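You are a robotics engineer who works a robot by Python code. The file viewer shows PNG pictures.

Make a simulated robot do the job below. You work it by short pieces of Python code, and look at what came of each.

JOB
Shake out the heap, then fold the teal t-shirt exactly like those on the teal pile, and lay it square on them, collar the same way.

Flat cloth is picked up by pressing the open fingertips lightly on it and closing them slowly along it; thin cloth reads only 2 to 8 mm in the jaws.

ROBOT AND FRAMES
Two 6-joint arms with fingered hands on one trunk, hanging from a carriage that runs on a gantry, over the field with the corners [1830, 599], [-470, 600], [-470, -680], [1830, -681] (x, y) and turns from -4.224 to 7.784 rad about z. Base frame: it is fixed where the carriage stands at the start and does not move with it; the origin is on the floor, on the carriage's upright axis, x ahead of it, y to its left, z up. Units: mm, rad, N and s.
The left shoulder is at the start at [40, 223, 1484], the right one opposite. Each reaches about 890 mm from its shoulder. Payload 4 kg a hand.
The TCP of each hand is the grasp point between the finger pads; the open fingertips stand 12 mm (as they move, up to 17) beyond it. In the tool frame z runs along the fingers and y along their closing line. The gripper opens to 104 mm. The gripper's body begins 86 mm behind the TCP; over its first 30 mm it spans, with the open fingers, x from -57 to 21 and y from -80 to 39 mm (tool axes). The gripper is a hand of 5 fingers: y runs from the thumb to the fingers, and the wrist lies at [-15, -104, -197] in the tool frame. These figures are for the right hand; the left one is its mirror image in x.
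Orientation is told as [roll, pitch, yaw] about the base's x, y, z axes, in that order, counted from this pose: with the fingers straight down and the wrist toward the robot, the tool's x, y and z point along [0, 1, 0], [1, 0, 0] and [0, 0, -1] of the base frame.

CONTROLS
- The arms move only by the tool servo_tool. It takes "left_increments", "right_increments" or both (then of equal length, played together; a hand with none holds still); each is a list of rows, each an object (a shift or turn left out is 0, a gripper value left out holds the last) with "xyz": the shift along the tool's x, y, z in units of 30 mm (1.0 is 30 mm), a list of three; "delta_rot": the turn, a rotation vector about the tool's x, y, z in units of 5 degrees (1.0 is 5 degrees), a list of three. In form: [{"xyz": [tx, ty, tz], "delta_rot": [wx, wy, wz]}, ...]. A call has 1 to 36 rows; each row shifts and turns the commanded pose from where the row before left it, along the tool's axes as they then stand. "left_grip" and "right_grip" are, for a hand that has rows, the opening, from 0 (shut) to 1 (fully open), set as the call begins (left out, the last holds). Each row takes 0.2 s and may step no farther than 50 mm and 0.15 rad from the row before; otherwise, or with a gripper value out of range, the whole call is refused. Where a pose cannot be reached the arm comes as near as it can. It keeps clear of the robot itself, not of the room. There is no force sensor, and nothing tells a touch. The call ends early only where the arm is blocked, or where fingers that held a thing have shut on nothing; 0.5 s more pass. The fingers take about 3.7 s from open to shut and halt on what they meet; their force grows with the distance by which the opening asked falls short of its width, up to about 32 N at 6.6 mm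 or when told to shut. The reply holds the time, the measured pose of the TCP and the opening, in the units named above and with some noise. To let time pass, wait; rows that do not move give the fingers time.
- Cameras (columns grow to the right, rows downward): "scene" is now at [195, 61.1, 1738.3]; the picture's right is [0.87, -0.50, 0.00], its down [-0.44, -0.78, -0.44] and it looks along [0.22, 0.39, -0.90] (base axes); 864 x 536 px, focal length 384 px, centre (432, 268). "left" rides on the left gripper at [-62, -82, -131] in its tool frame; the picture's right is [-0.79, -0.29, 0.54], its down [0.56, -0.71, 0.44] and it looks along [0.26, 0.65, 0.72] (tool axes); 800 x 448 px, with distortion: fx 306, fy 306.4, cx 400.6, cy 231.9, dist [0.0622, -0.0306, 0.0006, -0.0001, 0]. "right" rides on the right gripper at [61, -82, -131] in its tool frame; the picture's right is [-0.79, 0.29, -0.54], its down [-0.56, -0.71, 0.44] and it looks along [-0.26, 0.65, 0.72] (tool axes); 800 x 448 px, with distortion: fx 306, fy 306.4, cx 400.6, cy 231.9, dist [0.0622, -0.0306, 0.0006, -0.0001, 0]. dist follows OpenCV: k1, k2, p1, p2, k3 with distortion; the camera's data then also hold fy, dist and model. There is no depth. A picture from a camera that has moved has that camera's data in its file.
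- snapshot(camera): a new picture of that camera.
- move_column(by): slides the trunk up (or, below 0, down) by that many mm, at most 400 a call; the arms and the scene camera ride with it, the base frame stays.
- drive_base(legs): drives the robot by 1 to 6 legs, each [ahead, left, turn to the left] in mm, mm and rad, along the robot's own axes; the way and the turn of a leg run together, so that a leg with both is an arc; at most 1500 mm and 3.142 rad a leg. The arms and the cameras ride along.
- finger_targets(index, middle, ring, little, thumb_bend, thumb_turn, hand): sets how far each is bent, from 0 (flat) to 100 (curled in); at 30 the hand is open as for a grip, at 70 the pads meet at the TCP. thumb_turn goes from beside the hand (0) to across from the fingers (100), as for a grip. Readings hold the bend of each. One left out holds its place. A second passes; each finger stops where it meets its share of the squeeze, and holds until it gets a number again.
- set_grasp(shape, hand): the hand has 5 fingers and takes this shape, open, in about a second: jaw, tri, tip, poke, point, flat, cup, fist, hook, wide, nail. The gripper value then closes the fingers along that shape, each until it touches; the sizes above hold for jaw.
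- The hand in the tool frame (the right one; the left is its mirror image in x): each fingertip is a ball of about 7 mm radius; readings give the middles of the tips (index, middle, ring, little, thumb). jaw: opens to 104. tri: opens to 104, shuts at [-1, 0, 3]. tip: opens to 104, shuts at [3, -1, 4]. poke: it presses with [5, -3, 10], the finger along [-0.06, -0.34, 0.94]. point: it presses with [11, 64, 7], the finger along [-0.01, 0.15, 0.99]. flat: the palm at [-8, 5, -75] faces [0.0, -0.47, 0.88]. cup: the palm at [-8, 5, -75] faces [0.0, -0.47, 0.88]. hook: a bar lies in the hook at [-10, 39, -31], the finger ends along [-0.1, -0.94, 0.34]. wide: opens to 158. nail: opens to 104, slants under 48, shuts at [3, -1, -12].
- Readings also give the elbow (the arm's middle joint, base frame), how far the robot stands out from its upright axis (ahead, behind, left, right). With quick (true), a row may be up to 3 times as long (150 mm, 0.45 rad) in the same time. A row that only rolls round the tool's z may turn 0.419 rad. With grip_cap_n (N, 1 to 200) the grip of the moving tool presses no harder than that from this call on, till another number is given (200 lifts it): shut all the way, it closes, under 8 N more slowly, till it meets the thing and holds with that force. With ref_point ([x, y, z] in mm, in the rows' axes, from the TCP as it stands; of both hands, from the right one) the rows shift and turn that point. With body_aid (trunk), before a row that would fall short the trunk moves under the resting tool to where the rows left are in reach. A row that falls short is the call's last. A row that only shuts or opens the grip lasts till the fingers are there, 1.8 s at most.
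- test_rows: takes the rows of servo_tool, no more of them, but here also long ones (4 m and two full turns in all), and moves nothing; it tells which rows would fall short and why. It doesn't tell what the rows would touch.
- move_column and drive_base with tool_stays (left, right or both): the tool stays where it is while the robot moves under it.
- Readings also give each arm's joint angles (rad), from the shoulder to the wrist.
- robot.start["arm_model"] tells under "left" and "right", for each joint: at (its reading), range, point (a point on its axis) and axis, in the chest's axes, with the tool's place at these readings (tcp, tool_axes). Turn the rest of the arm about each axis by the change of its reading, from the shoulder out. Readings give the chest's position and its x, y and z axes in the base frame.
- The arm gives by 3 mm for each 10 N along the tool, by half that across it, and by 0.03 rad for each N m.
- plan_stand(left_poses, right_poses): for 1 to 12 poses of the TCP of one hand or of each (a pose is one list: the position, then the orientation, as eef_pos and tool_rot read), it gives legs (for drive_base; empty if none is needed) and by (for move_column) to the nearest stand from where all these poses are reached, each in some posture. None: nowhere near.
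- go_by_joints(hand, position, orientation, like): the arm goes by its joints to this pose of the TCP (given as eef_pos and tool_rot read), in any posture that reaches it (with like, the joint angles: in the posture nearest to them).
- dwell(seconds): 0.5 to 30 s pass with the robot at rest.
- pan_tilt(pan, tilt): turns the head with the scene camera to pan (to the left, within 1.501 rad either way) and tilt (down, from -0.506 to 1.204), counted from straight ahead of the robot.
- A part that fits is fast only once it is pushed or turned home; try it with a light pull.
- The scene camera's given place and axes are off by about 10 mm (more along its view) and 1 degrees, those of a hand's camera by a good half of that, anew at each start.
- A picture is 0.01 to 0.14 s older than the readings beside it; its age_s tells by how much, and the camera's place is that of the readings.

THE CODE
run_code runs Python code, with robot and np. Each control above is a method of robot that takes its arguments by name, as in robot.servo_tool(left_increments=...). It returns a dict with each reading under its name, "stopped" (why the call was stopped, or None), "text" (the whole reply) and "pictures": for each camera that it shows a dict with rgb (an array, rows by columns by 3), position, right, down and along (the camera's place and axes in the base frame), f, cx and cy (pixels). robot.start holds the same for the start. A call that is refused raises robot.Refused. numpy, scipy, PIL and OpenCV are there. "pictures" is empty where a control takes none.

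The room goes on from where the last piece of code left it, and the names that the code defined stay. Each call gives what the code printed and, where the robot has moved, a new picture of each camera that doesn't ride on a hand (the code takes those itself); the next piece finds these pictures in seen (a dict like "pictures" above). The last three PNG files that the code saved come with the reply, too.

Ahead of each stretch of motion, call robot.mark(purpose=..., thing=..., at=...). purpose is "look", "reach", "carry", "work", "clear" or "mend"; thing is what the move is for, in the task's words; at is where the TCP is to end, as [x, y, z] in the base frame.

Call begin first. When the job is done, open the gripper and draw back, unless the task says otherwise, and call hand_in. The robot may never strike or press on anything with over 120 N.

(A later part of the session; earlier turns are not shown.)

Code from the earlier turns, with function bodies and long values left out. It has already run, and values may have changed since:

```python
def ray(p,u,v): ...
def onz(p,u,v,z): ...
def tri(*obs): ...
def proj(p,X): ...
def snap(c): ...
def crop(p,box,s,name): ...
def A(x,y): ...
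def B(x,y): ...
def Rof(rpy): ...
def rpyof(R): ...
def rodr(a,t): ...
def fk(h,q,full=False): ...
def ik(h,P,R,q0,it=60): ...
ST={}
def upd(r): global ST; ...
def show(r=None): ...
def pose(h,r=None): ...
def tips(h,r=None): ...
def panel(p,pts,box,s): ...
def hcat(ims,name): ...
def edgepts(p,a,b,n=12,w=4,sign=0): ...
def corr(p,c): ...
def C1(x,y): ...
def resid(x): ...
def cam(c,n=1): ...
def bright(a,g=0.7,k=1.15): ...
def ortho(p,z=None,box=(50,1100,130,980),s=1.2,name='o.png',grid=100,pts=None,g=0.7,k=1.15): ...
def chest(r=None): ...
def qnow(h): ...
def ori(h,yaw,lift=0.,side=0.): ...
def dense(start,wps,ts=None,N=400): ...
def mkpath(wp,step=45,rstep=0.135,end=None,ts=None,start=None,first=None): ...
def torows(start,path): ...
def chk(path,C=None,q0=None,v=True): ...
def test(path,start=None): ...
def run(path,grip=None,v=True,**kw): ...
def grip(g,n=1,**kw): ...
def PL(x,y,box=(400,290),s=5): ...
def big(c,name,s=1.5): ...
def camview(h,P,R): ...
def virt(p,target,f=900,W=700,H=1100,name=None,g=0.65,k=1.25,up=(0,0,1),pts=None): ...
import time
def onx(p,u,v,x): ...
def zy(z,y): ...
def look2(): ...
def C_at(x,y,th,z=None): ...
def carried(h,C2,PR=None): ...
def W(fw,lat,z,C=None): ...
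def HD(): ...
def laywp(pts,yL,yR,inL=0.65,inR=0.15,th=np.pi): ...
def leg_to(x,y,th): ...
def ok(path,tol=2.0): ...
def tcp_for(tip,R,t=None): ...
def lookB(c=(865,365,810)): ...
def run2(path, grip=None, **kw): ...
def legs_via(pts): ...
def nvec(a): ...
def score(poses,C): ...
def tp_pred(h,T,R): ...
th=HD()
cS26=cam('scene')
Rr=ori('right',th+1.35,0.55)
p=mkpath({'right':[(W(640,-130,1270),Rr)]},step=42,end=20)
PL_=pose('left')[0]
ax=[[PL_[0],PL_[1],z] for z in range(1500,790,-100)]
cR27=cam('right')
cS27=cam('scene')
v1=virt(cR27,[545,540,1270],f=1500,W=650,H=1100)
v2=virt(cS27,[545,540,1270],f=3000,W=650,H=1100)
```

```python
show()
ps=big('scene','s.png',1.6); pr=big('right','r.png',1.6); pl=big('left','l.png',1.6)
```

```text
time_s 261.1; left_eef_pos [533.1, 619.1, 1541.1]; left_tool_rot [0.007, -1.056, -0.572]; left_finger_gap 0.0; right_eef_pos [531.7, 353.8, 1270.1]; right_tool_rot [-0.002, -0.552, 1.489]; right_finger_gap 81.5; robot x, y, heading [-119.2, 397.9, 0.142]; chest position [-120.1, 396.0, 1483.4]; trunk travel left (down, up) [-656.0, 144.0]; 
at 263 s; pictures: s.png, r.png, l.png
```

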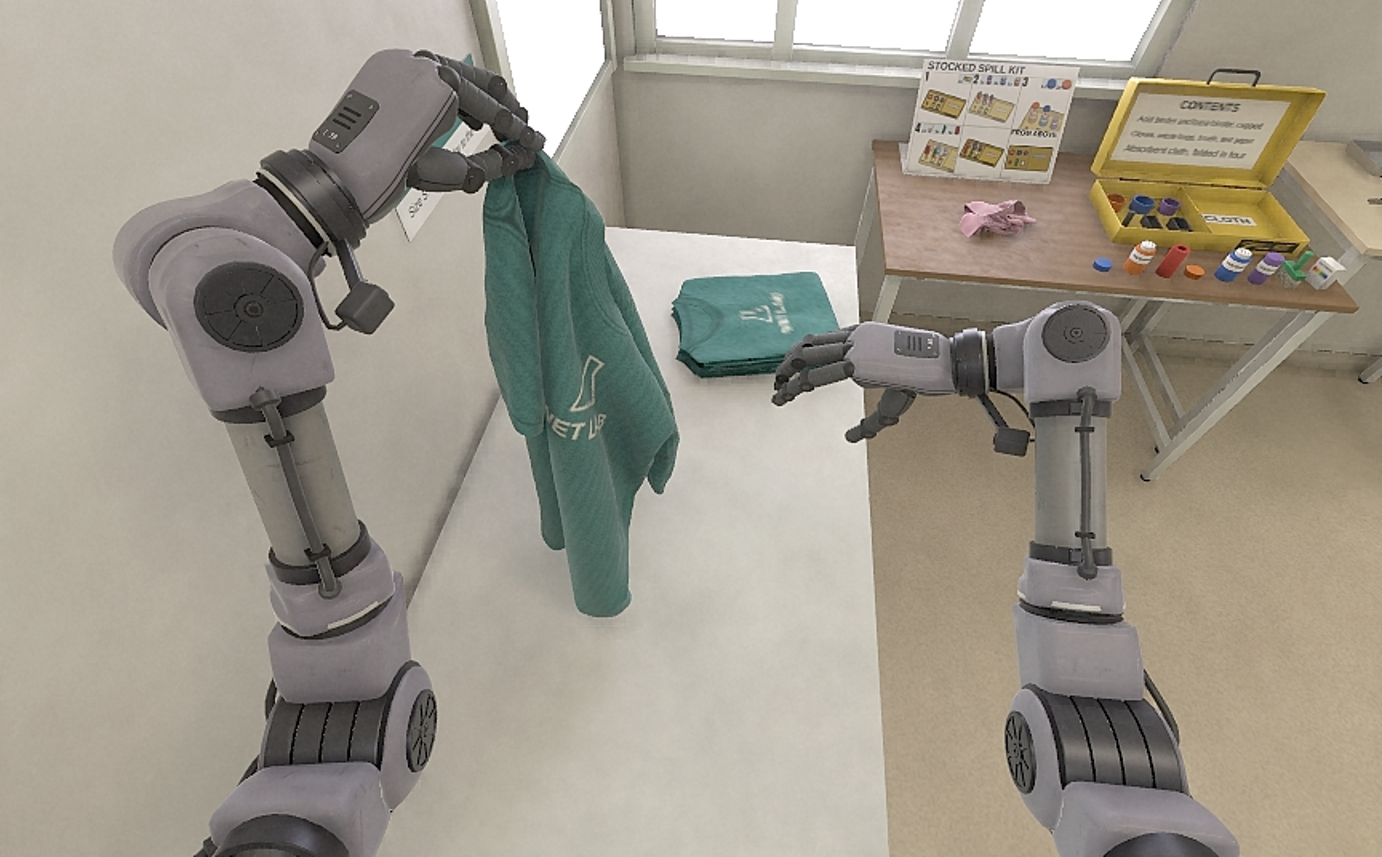

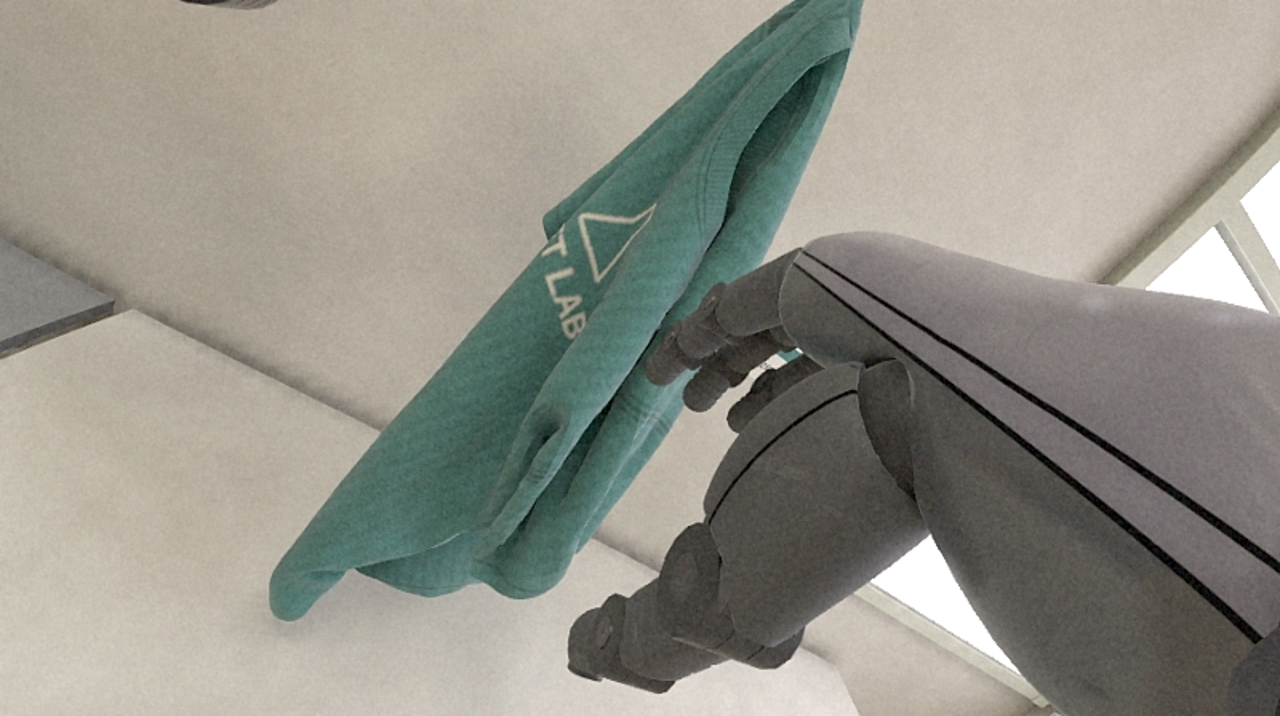

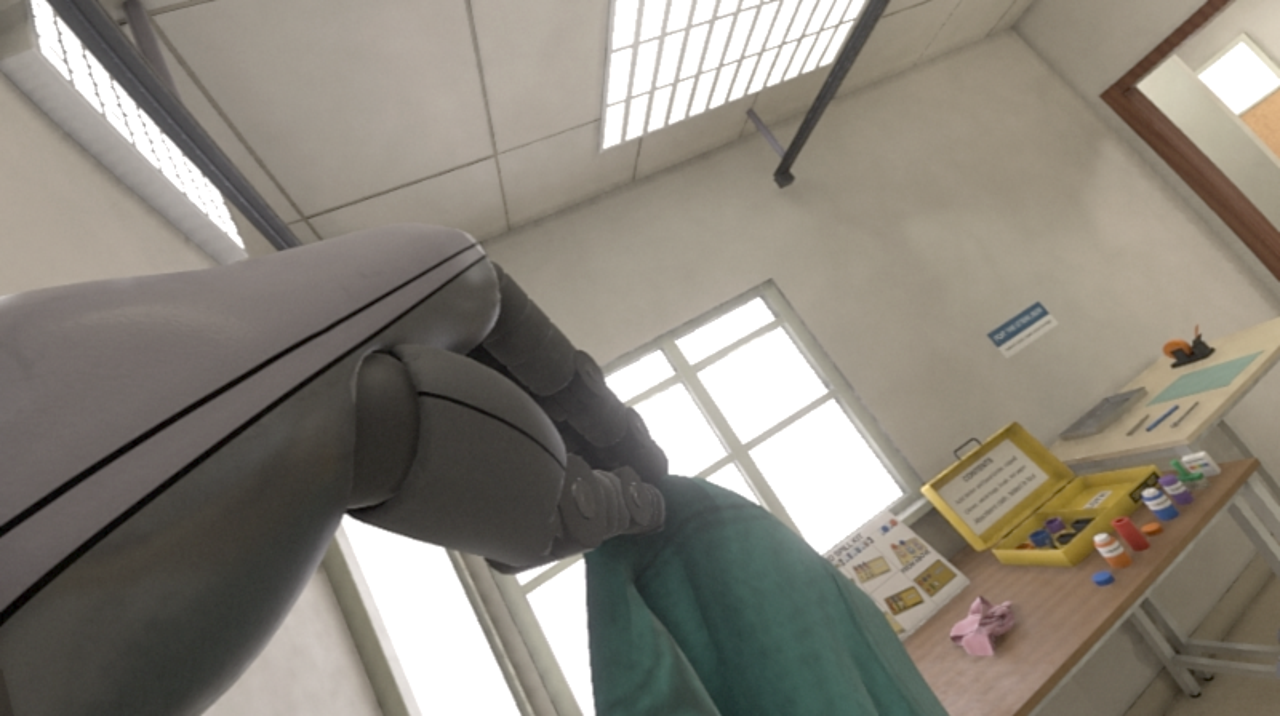

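```python
ps=cam('scene',4); pr=cam('right',4)
print(ps['position'],pr['position'])
T=np.array([545,545,1290.])
v1=virt(pr,T,f=800,W=700,H=1100); v2=virt(ps,T,f=1900,W=700,H=1100)
hcat([v1['im'],v2['im']],'vv.png')
print(v1.keys())
print(tips('right'))
print(ST.keys())
```

```text
[ 100.128  435.342 1770.471] [ 455.264  221.025 1341.193]
dict_keys(['position', 'right', 'down', 'along', 'f', 'cx', 'cy', 'rgb', 'im'])
[[ 524.818  397.054 1292.168]
 [ 544.957  396.703 1292.543]
 [ 565.878  392.532 1296.136]
 [ 587.522  381.508 1306.719]
 [ 528.427  313.81  1242.571]]
dict_keys(['stopped', 'text', 'time_s', 'left_eef_pos', 'left_tool_rot', 'left_finger_gap', 'left_shape', 'left_bend', 'left_fingertips', 'left_joint angles', 'left_elbow', 'right_eef_pos', 'right_tool_rot', 'right_finger_gap', 'right_shape', 'right_bend', 'right_fingertips', 'right_joint angles', 'right_elbow', "right joints allow a turn about the tool's z of", 'trunk travel left (down, up)', 'robot x, y, heading', 'stands out', 'chest position', 'chest axes', 'head pan, tilt', 'pictures'])
at 263 s; pictures: vv.png
```

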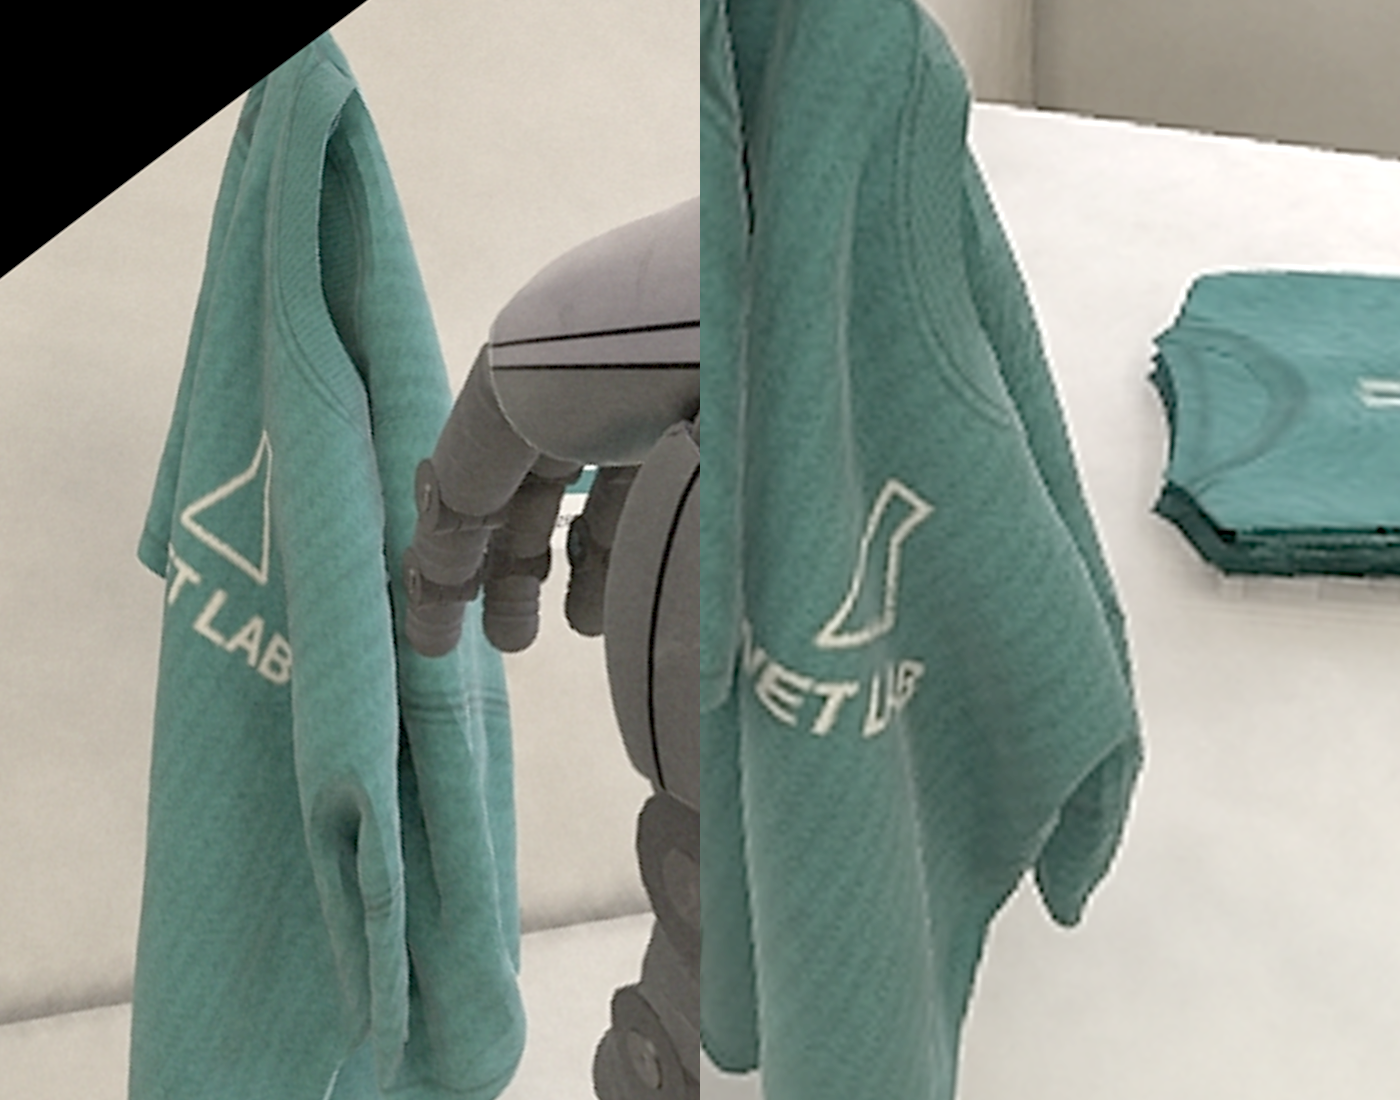

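```python
print('collar base',tri((v1,366,432),(v2,315,425)))
print('collar tip',tri((v1,356,360),(v2,290,370)))
print('shoulder tip',tri((v1,345,800),(v2,425,745)))
print('cuff low',tri((v1,385,1085),(v2,375,925)))
print('held collar tip',tri((v1,352,92),(v2,270,95)))
print('B',tri((v1,275,670),(v2,205,680)))
print('flask corner',tri((v1,265,583),(v2,190,630)))
# epipolar lines from v2 silhouette to v1
import cv2
im1=v1['im'].copy() if isinstance(v1['im'],np.ndarray) else np.array(v1['im'])
im2=v2['im'].copy() if isinstance(v2['im'],np.ndarray) else np.array(v2['im'])
for (u,v),col in zip([(315,425),(350,505),(385,580),(420,660),(430,735),(440,760),(375,925)],[(255,0,0),(255,128,0),(255,255,0),(0,255,0),(0,0,255),(255,0,255),(0,0,0)]):
    cv2.circle(im2,(u,v),4,col,-1)
    pts=[proj(v1,onx(v2,u,v,x)) for x in np.arange(480,660,20)]
    for x,p in zip(np.arange(480,660,20),pts):
        cv2.circle(im1,(int(p[0]),int(p[1])),3,col,-1)
        if x in(500,600): cv2.putText(im1,str(x),(int(p[0]),int(p[1])-5),0,0.45,col,1)
hcat([im1,im2],'vv.png')
```

```text
collar base (array([ 555.161,  559.115, 1338.665]), [1.294749859519431, 1.2947498595191587])
collar tip (array([ 550.617,  564.918, 1368.186]), [3.4408122182726295, 3.440812218272469])
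shoulder tip (array([ 536.429,  513.806, 1195.095]), [2.849135516703049, 2.849135516703118])
cuff low (array([ 558.498,  536.824, 1036.193]), [1.6867460847868865, 1.6867460847869562])
held collar tip (array([ 547.631,  565.666, 1474.75 ]), [5.563994114902169, 5.563994114902319])
B (array([ 522.983,  595.276, 1226.005]), [2.7906897803167516, 2.790689780316588])
flask corner (array([ 516.032,  595.753, 1267.127]), [0.8515728213422328, 0.8515728213423983])
Traceback (most recent call last):
  File "code102", line 16, in <module>
    cv2.circle(im1,(int(p[0]),int(p[1])),3,col,-1)
                    ~~~^^^^^^
TypeError: only length-1 arrays can be converted to Python scalars
at 263 s; pictures: none, as the robot has not moved
```

```python
def pj(p,X): return np.array(proj(p,X)).reshape(-1)[:2]
im1=np.array(v1['im']).copy(); im2=np.array(v2['im']).copy()
for (u,v),col in zip([(315,425),(350,505),(385,580),(420,660),(430,735),(440,760),(375,925)],[(255,0,0),(255,128,0),(255,255,0),(0,255,0),(0,0,255),(255,0,255),(0,0,0)]):
    cv2.circle(im2,(u,v),4,col,-1)
    xs=np.arange(480,660,20)
    for x in xs:
        X=onx(v2,u,v,x); p=pj(v1,X)
        cv2.circle(im1,(int(p[0]),int(p[1])),3,col,-1)
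        if x in(500,600): cv2.putText(im1,str(x),(int(p[0]),int(p[1])-5),0,0.45,col,1)
    print((u,v),onx(v2,u,v,540),onx(v2,u,v,560))
hcat([im1,im2],'vv.png')
```

```text
(315, 425) [ 540.     555.49  1351.362] [ 560.     560.953 1332.306]
(350, 505) [ 540.     543.768 1317.383] [ 560.     548.697 1296.782]
(385, 580) [ 540.     531.187 1283.387] [ 560.     535.545 1261.24 ]
(420, 660) [ 540.     517.615 1244.144] [ 560.     521.356 1220.213]
(430, 735) [ 540.     512.585 1201.775] [ 560.     516.097 1175.918]
(440, 760) [ 540.     508.223 1187.637] [ 560.     511.537 1161.137]
(375, 925) [ 540.     532.616 1062.857] [ 560.     537.039 1030.684]
Traceback (most recent call last):
  File "code103", line 11, in <module>
    hcat([im1,im2],'vv.png')
    ~~~~^^^^^^^^^^^^^^^^^^^^
  File "code7", line 17, in hcat
    W=sum(i.width for i in ims);H=max(i.height for i in ims);o=Image.new('RGB',(W,H));x=0
  File "code7", line 17, in <genexpr>
    W=sum(i.width for i in ims);H=max(i.height for i in ims);o=Image.new('RGB',(W,H));x=0
          ^^^^^^^
AttributeError: 'numpy.ndarray' object has no attribute 'width'
at 263 s; pictures: none, as the robot has not moved
```

```python
from PIL import Image
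hcat([Image.fromarray(im1),Image.fromarray(im2)],'vv.png')
print(ori('right',0,0)); print(ori('right',0,0.5)); print(ori('right',0,0,0.5)); print(ori('left',0,0,0.5))
print(ST['right_joint angles'],ST['left_joint angles'])
```

```text
[[ 0.  1.  0.]
 [ 1.  0.  0.]
 [ 0.  0. -1.]]
[[ 0.     0.878  0.479]
 [ 1.     0.     0.   ]
 [ 0.     0.479 -0.878]]
[[ 0.     1.     0.   ]
 [ 0.878  0.     0.479]
 [ 0.479  0.    -0.878]]
[[ 0.     1.     0.   ]
 [ 0.878  0.     0.479]
 [ 0.479  0.    -0.878]]
[0.831, 0.164, 0.0, 1.351, 1.302, -1.648, -0.942] [0.894, 0.07, 0.0, 1.843, 0.843, -1.126, -0.272]
at 263 s; pictures: vv.png
```

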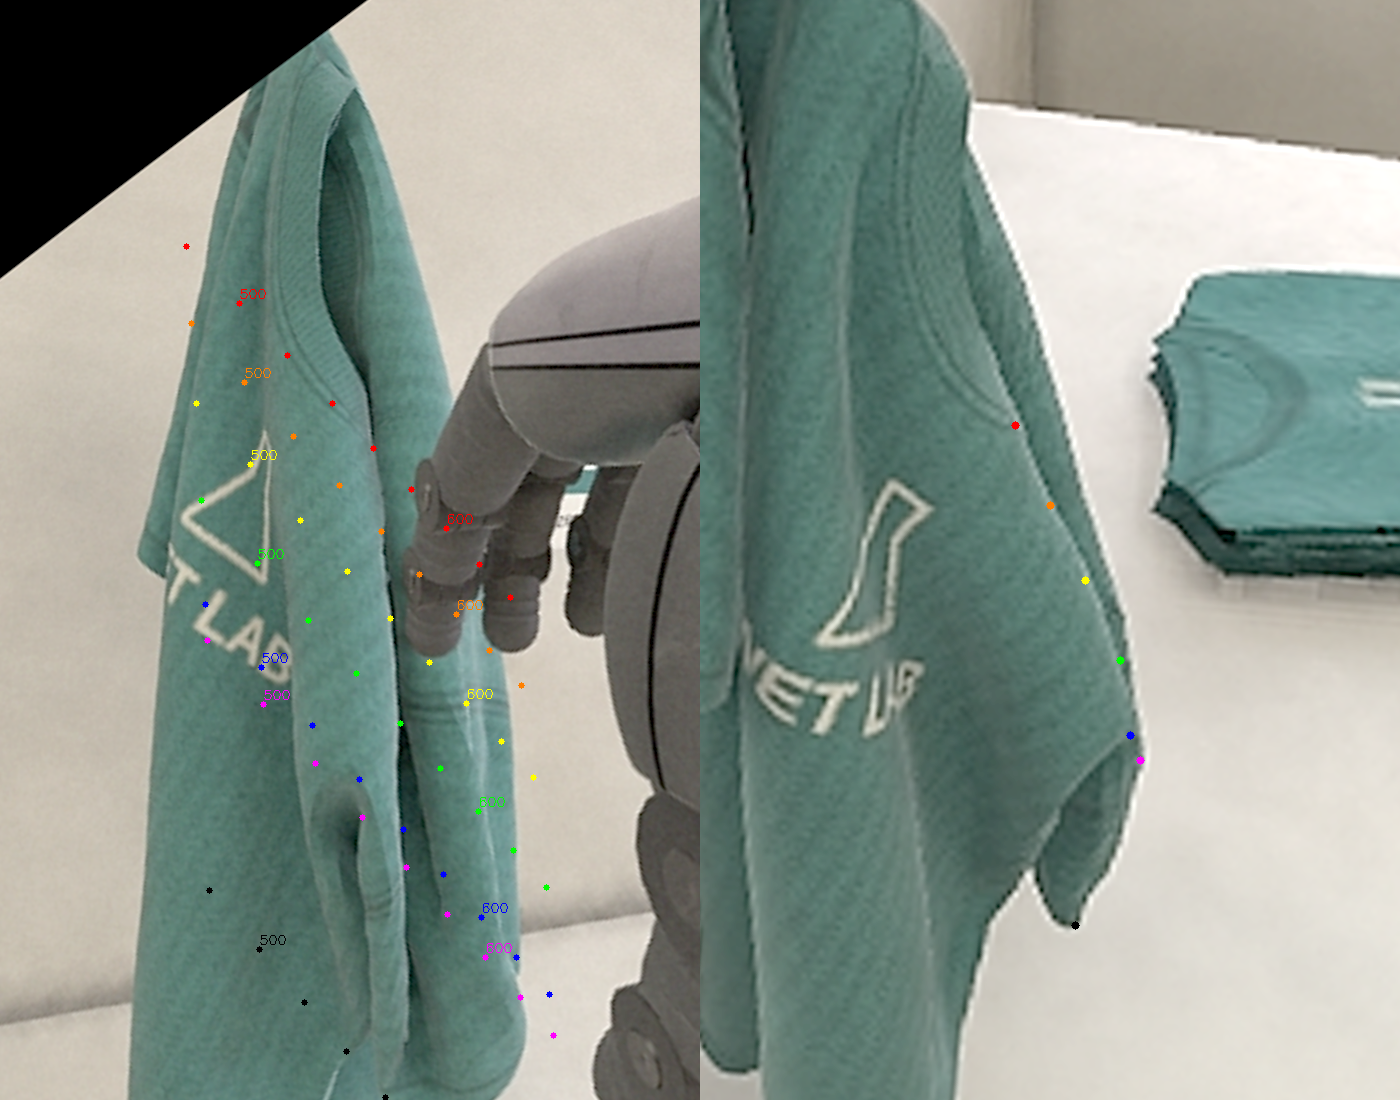

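```python
ps=cam('scene',8); pr=cam('right',8)
T=np.array([530,620,900.])
w1=virt(pr,T,f=1700,W=750,H=900); w2=virt(ps,T,f=3200,W=650,H=900)
hcat([w1['im'],w2['im']],'ww.png')
for x in (570,580,590,600,610):
    X=onx(v1,450,700,x); print(x,X,pj(v2,X))
```

```text
570 [ 570.     492.674 1238.914] [502.184 621.691]
580 [ 580.    516.35 1230.  ] [444.715 606.987]
590 [ 590.     540.026 1221.086] [389.884 592.958]
600 [ 600.     563.702 1212.171] [337.515 579.559]
610 [ 610.     587.378 1203.257] [287.445 566.748]
at 263 s; pictures: ww.png
```

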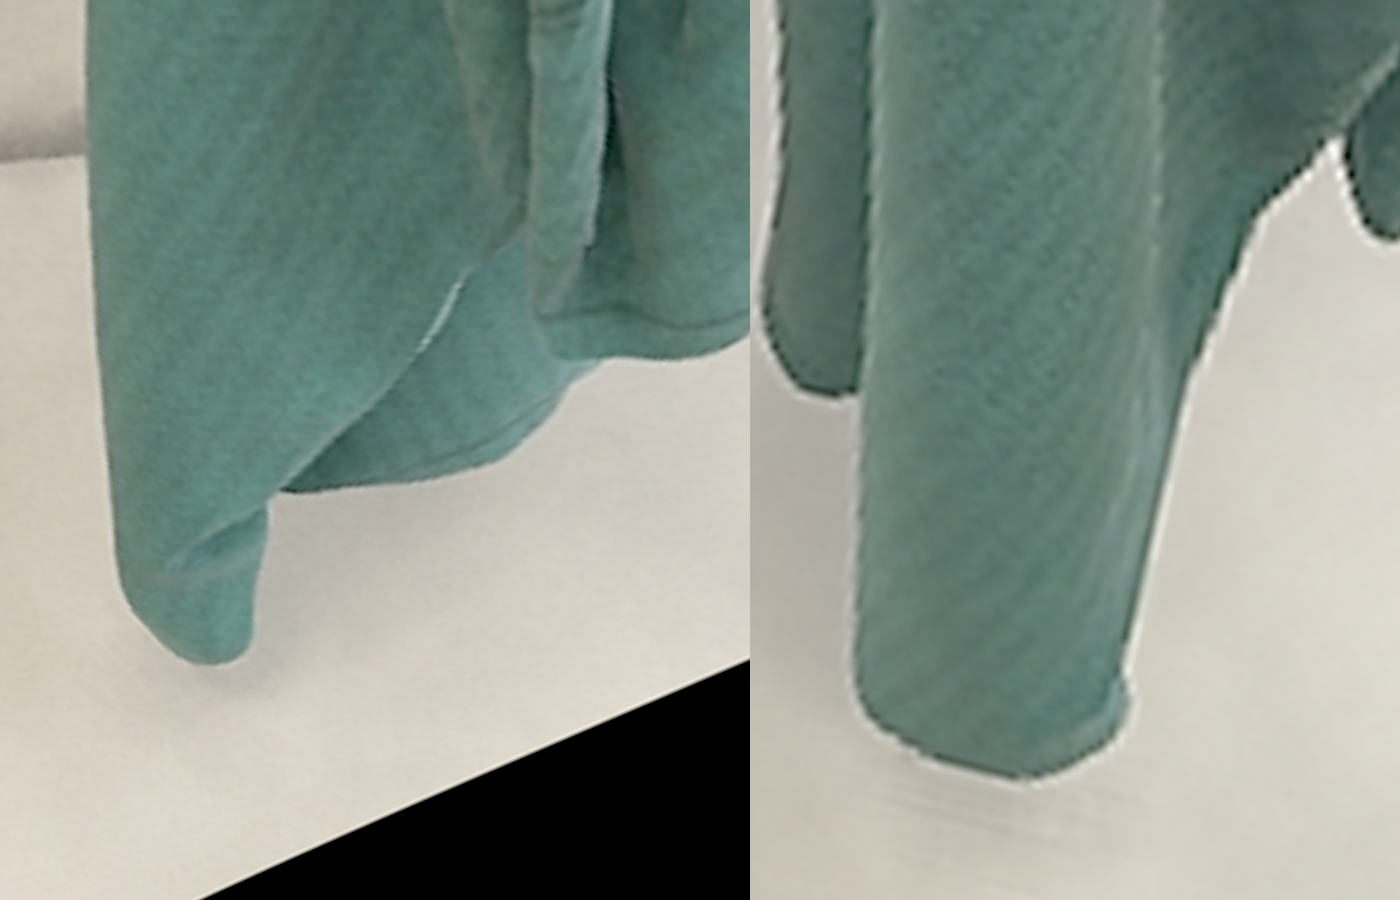

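```python
print(tri((w1,210,662),(w2,270,778)))
print(robot.start['arm_model']['right'])
```

```text
(array([462.065, 610.658, 800.454]), [1.7307077769424655, 1.7307077769423087])
{'at': [0.41975, 0.4283, 0.0, 1.58179, 0.42656, -1.35507, 0.00419], 'range': [[-1.15192, 2.96706], [-0.40143, 2.56563], [0.0, 0.0], [0.03491, 2.51327], [-2.86234, 2.86234], [-2.00713, 2.00713], [-3.00197, 3.00197]], 'point': [[40.0, -152.3, 0.0], [40.0, -223.0, 0.0], [78.3, -265.9, -85.7], [195.2, -365.9, -273.5], [296.6, -378.0, -257.3], [487.7, -439.6, -169.6], [520.8, -439.7, -213.6]], 'axis': [[0.0, -1.0, 0.0], [-0.9132, 0.0, -0.4075], [0.0, 0.0, 0.0], [-0.1693, -0.9097, 0.3793], [0.9091, 0.0046, 0.4166], [0.0034, -1.0, 0.0035], [0.6015, -0.0007, -0.7989]], 'slides': [False, False, False, False, False, False, False], 'tcp': [592.1, -424.8, -366.9], 'tool_axes': [[-0.0001, 1.0, -0.001], [1.0, 0.0001, -0.0004], [-0.0004, -0.001, -1.0]]}
at 263 s; pictures: none, as the robot has not moved
```

```python
P,R=pose('left')
P2=P+[0,0,120]
path=mkpath({'left':[(P2,ori('left',HD()-0.7,1.2))]},step=35,first=20,end=20)
chk(path); ok(path)
robot.mark(purpose='work',thing='teal t-shirt',at=P2.tolist())
run(path)
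ps=cam('scene',6); pr=cam('right',6)
T=np.array([510,620,990.])
w1=virt(pr,T,f=1600,W=750,H=900); w2=virt(ps,T,f=3000,W=650,H=900)
hcat([w1['im'],w2['im']],'ww.png')
```

```text
left 5 rows; worst 0.0 jump 0.05 margin 0.46 bad [] q [ 1.11  0.06  1.75  0.83 -1.08 -0.19]
left at [ 534.   619.3 1660.8] err [ 0.9  0.2 -0.3] 0.006 gap 0.0 t 264.3
at 265 s; pictures: scene, ww.png
```

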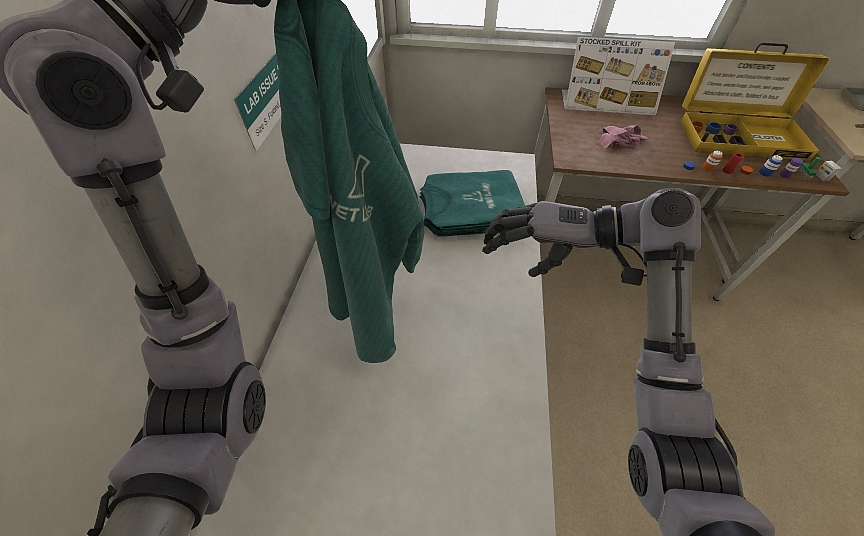

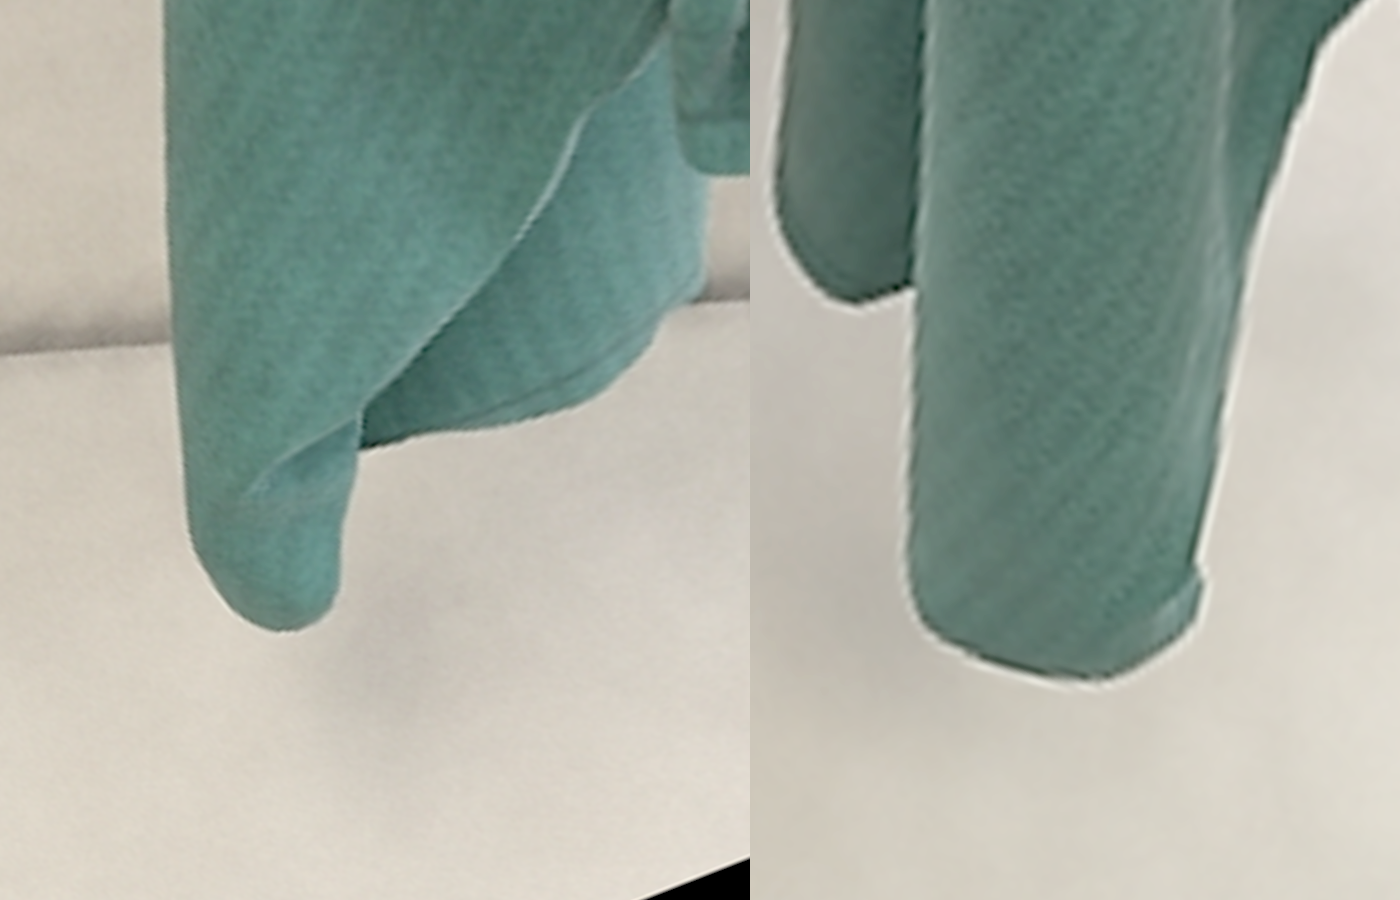

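```python
P,R=pose('left'); th=HD(); f=np.array([np.cos(th),np.sin(th),0])
seq=[(-55,10),(80,-20),(5,35),(-65,0),(78,-25),(5,35),(-65,0),(78,-25),(5,35),(-65,0),(70,-20),(0,0),(0,0)]
path={'left':[(P+f*a+[0,0,b],R) for a,b in seq]}
print([round(np.linalg.norm(a[0]-b[0])) for a,b in zip(path['left'][1:],path['left'][:-1])])
chk(path); ok(path)
robot.mark(purpose='work',thing='teal t-shirt',at=P.tolist())
run(path,quick=True)
s1=cam('right',1)
upd(robot.dwell(seconds=2.0))
ps=cam('scene',4); pr=cam('right',4)
T=np.array([510,620,1030.])
w0=virt(s1,T,f=700,W=500,H=900)
w1=virt(pr,T,f=1300,W=650,H=900); w2=virt(ps,T,f=2400,W=550,H=900)
hcat([w0['im'],w1['im'],w2['im']],'ww.png')
```

```text
[138, 93, 78, 145, 94, 78, 145, 94, 78, 136, 73, 0]
left 13 rows; worst 0.2 jump 0.59 margin 0.46 bad [] q [ 1.11  0.06  1.75  0.83 -1.08 -0.19]
left at [ 533.8  619.6 1661.4] err [-0.2  0.3  0.6] 0.007 gap 0.0 t 268.9
at 272 s; pictures: scene, ww.png
```

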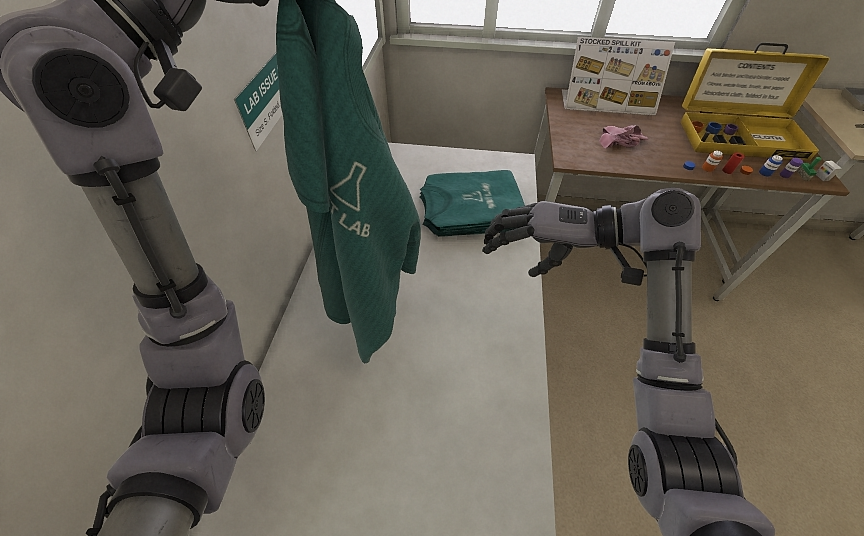

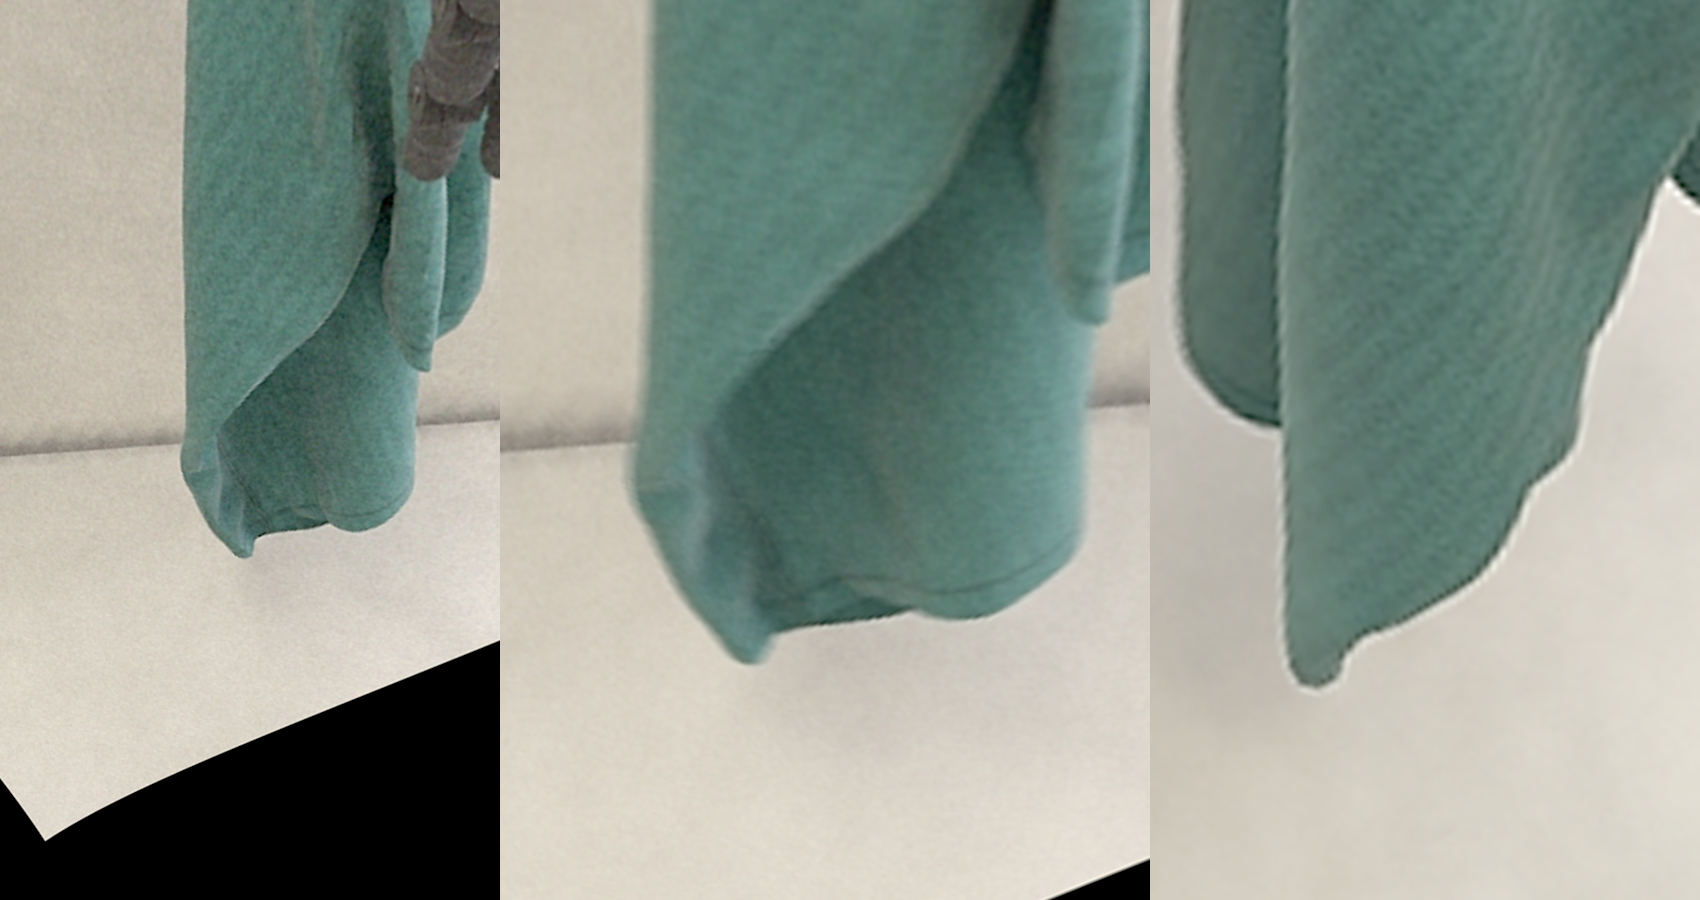

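```python
ps=cam('scene',8); pr=cam('right',8)
T=np.array([500,600,990.])
w1=virt(pr,T,f=2000,W=750,H=900,g=0.8,k=1.6); w2=virt(ps,T,f=3600,W=650,H=900,g=0.8,k=1.9)
hcat([w1['im'],w2['im']],'ww.png')
T=np.array([545,575,1260.])
v1=virt(pr,T,f=620,W=700,H=1100); v2=virt(ps,T,f=1250,W=700,H=1100)
hcat([v1['im'],v2['im']],'vv.png')
```

```text
at 274 s; pictures: ww.png, vv.png
```

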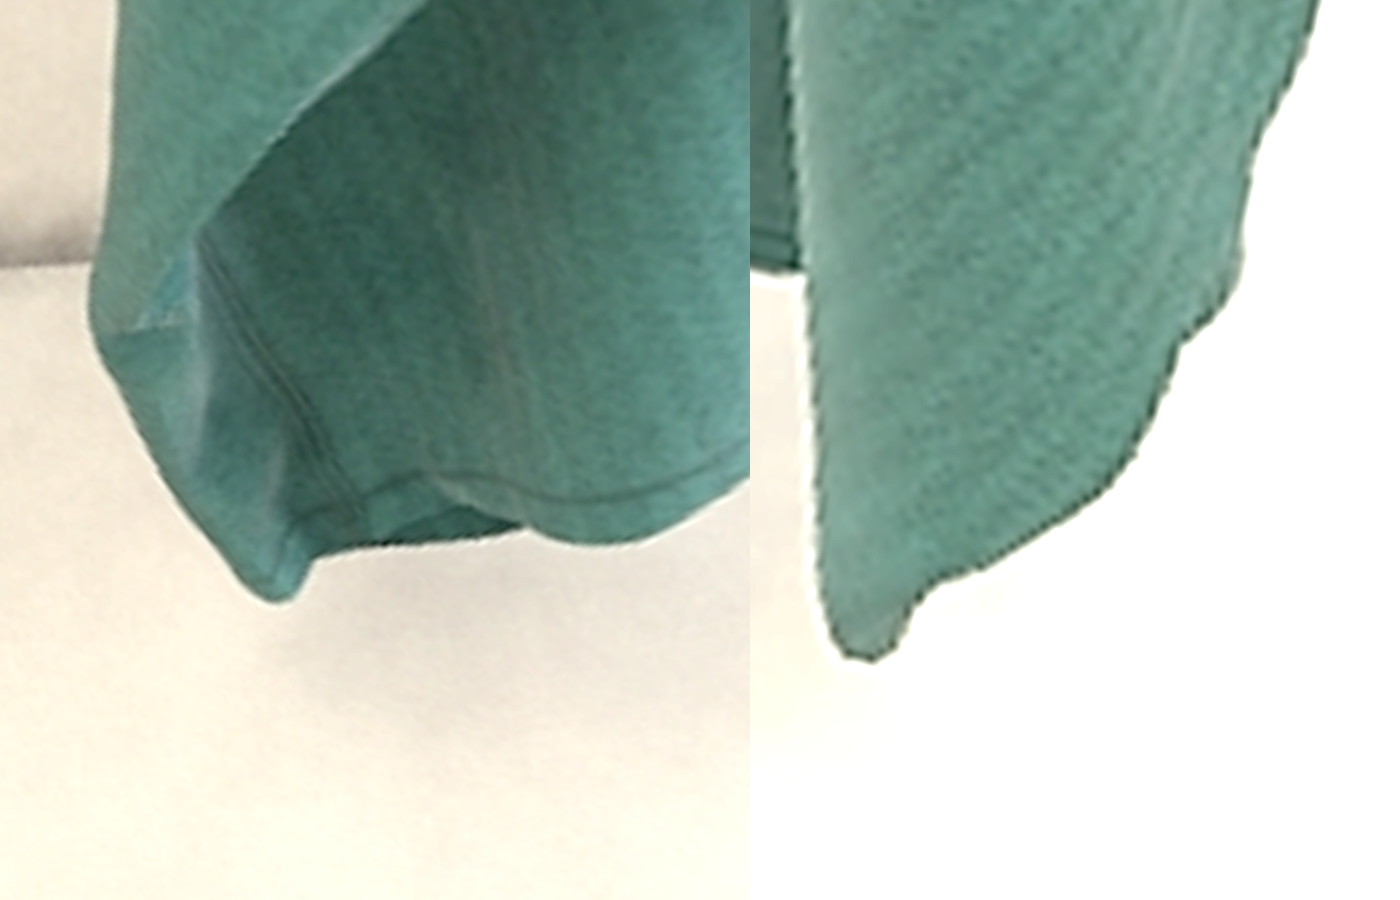

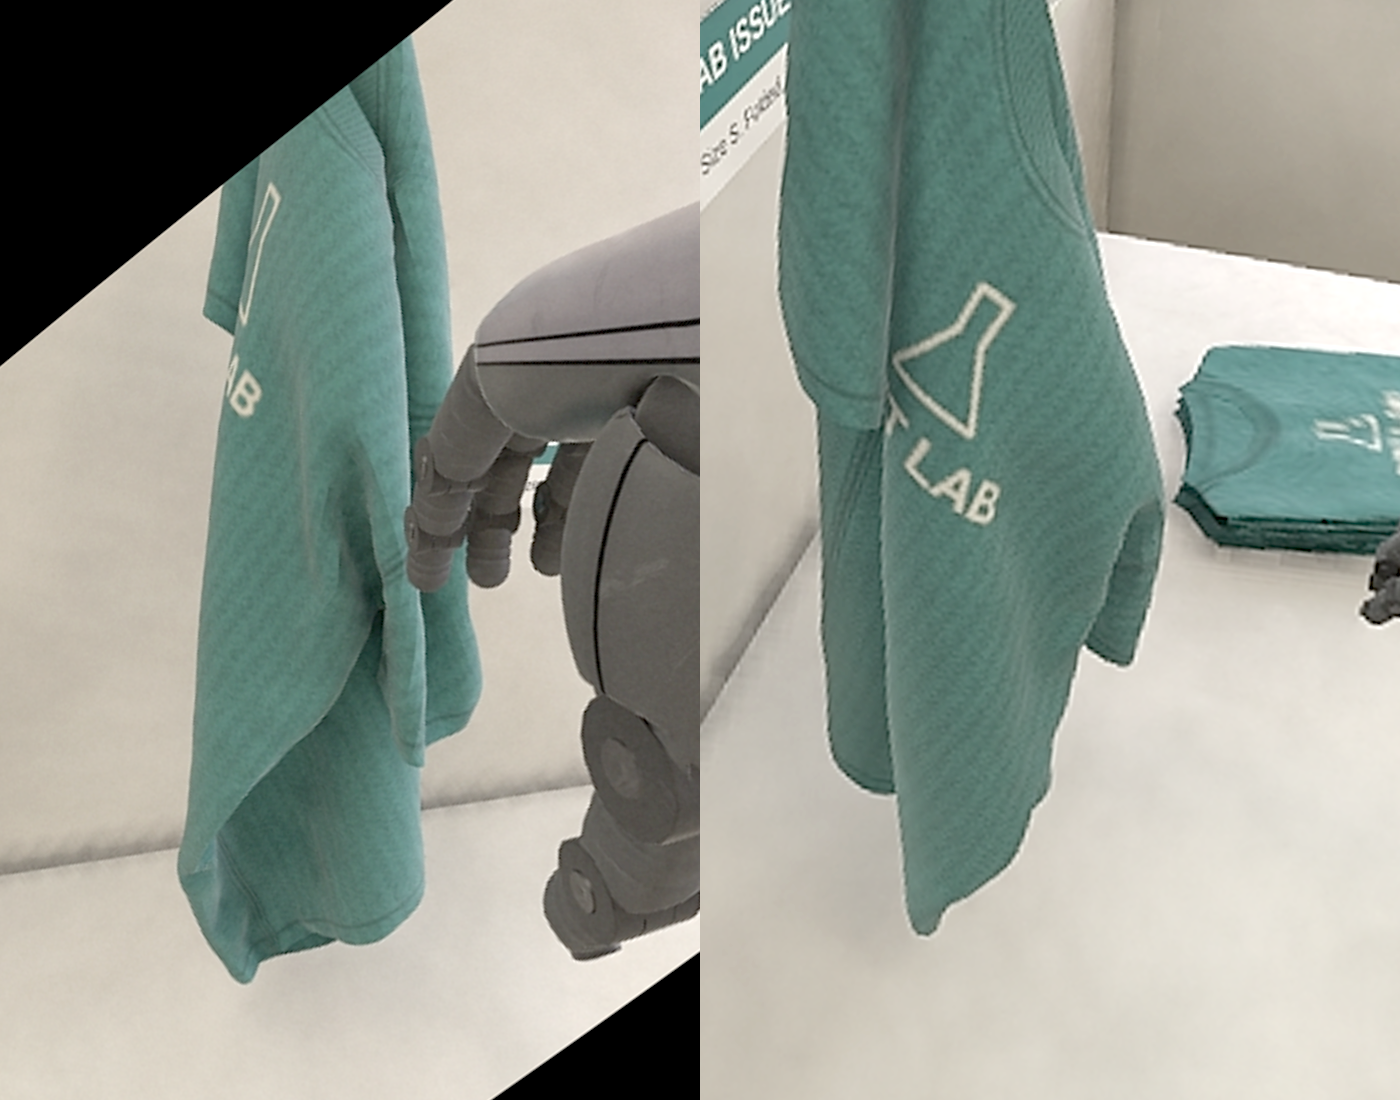

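```python
T=np.array([555,545,1400.])
v1=virt(pr,T,f=1100,W=700,H=1000); v2=virt(ps,T,f=2200,W=700,H=1000)
hcat([v1['im'],v2['im']],'vv.png')
```

```text
at 274 s; pictures: vv.png
```

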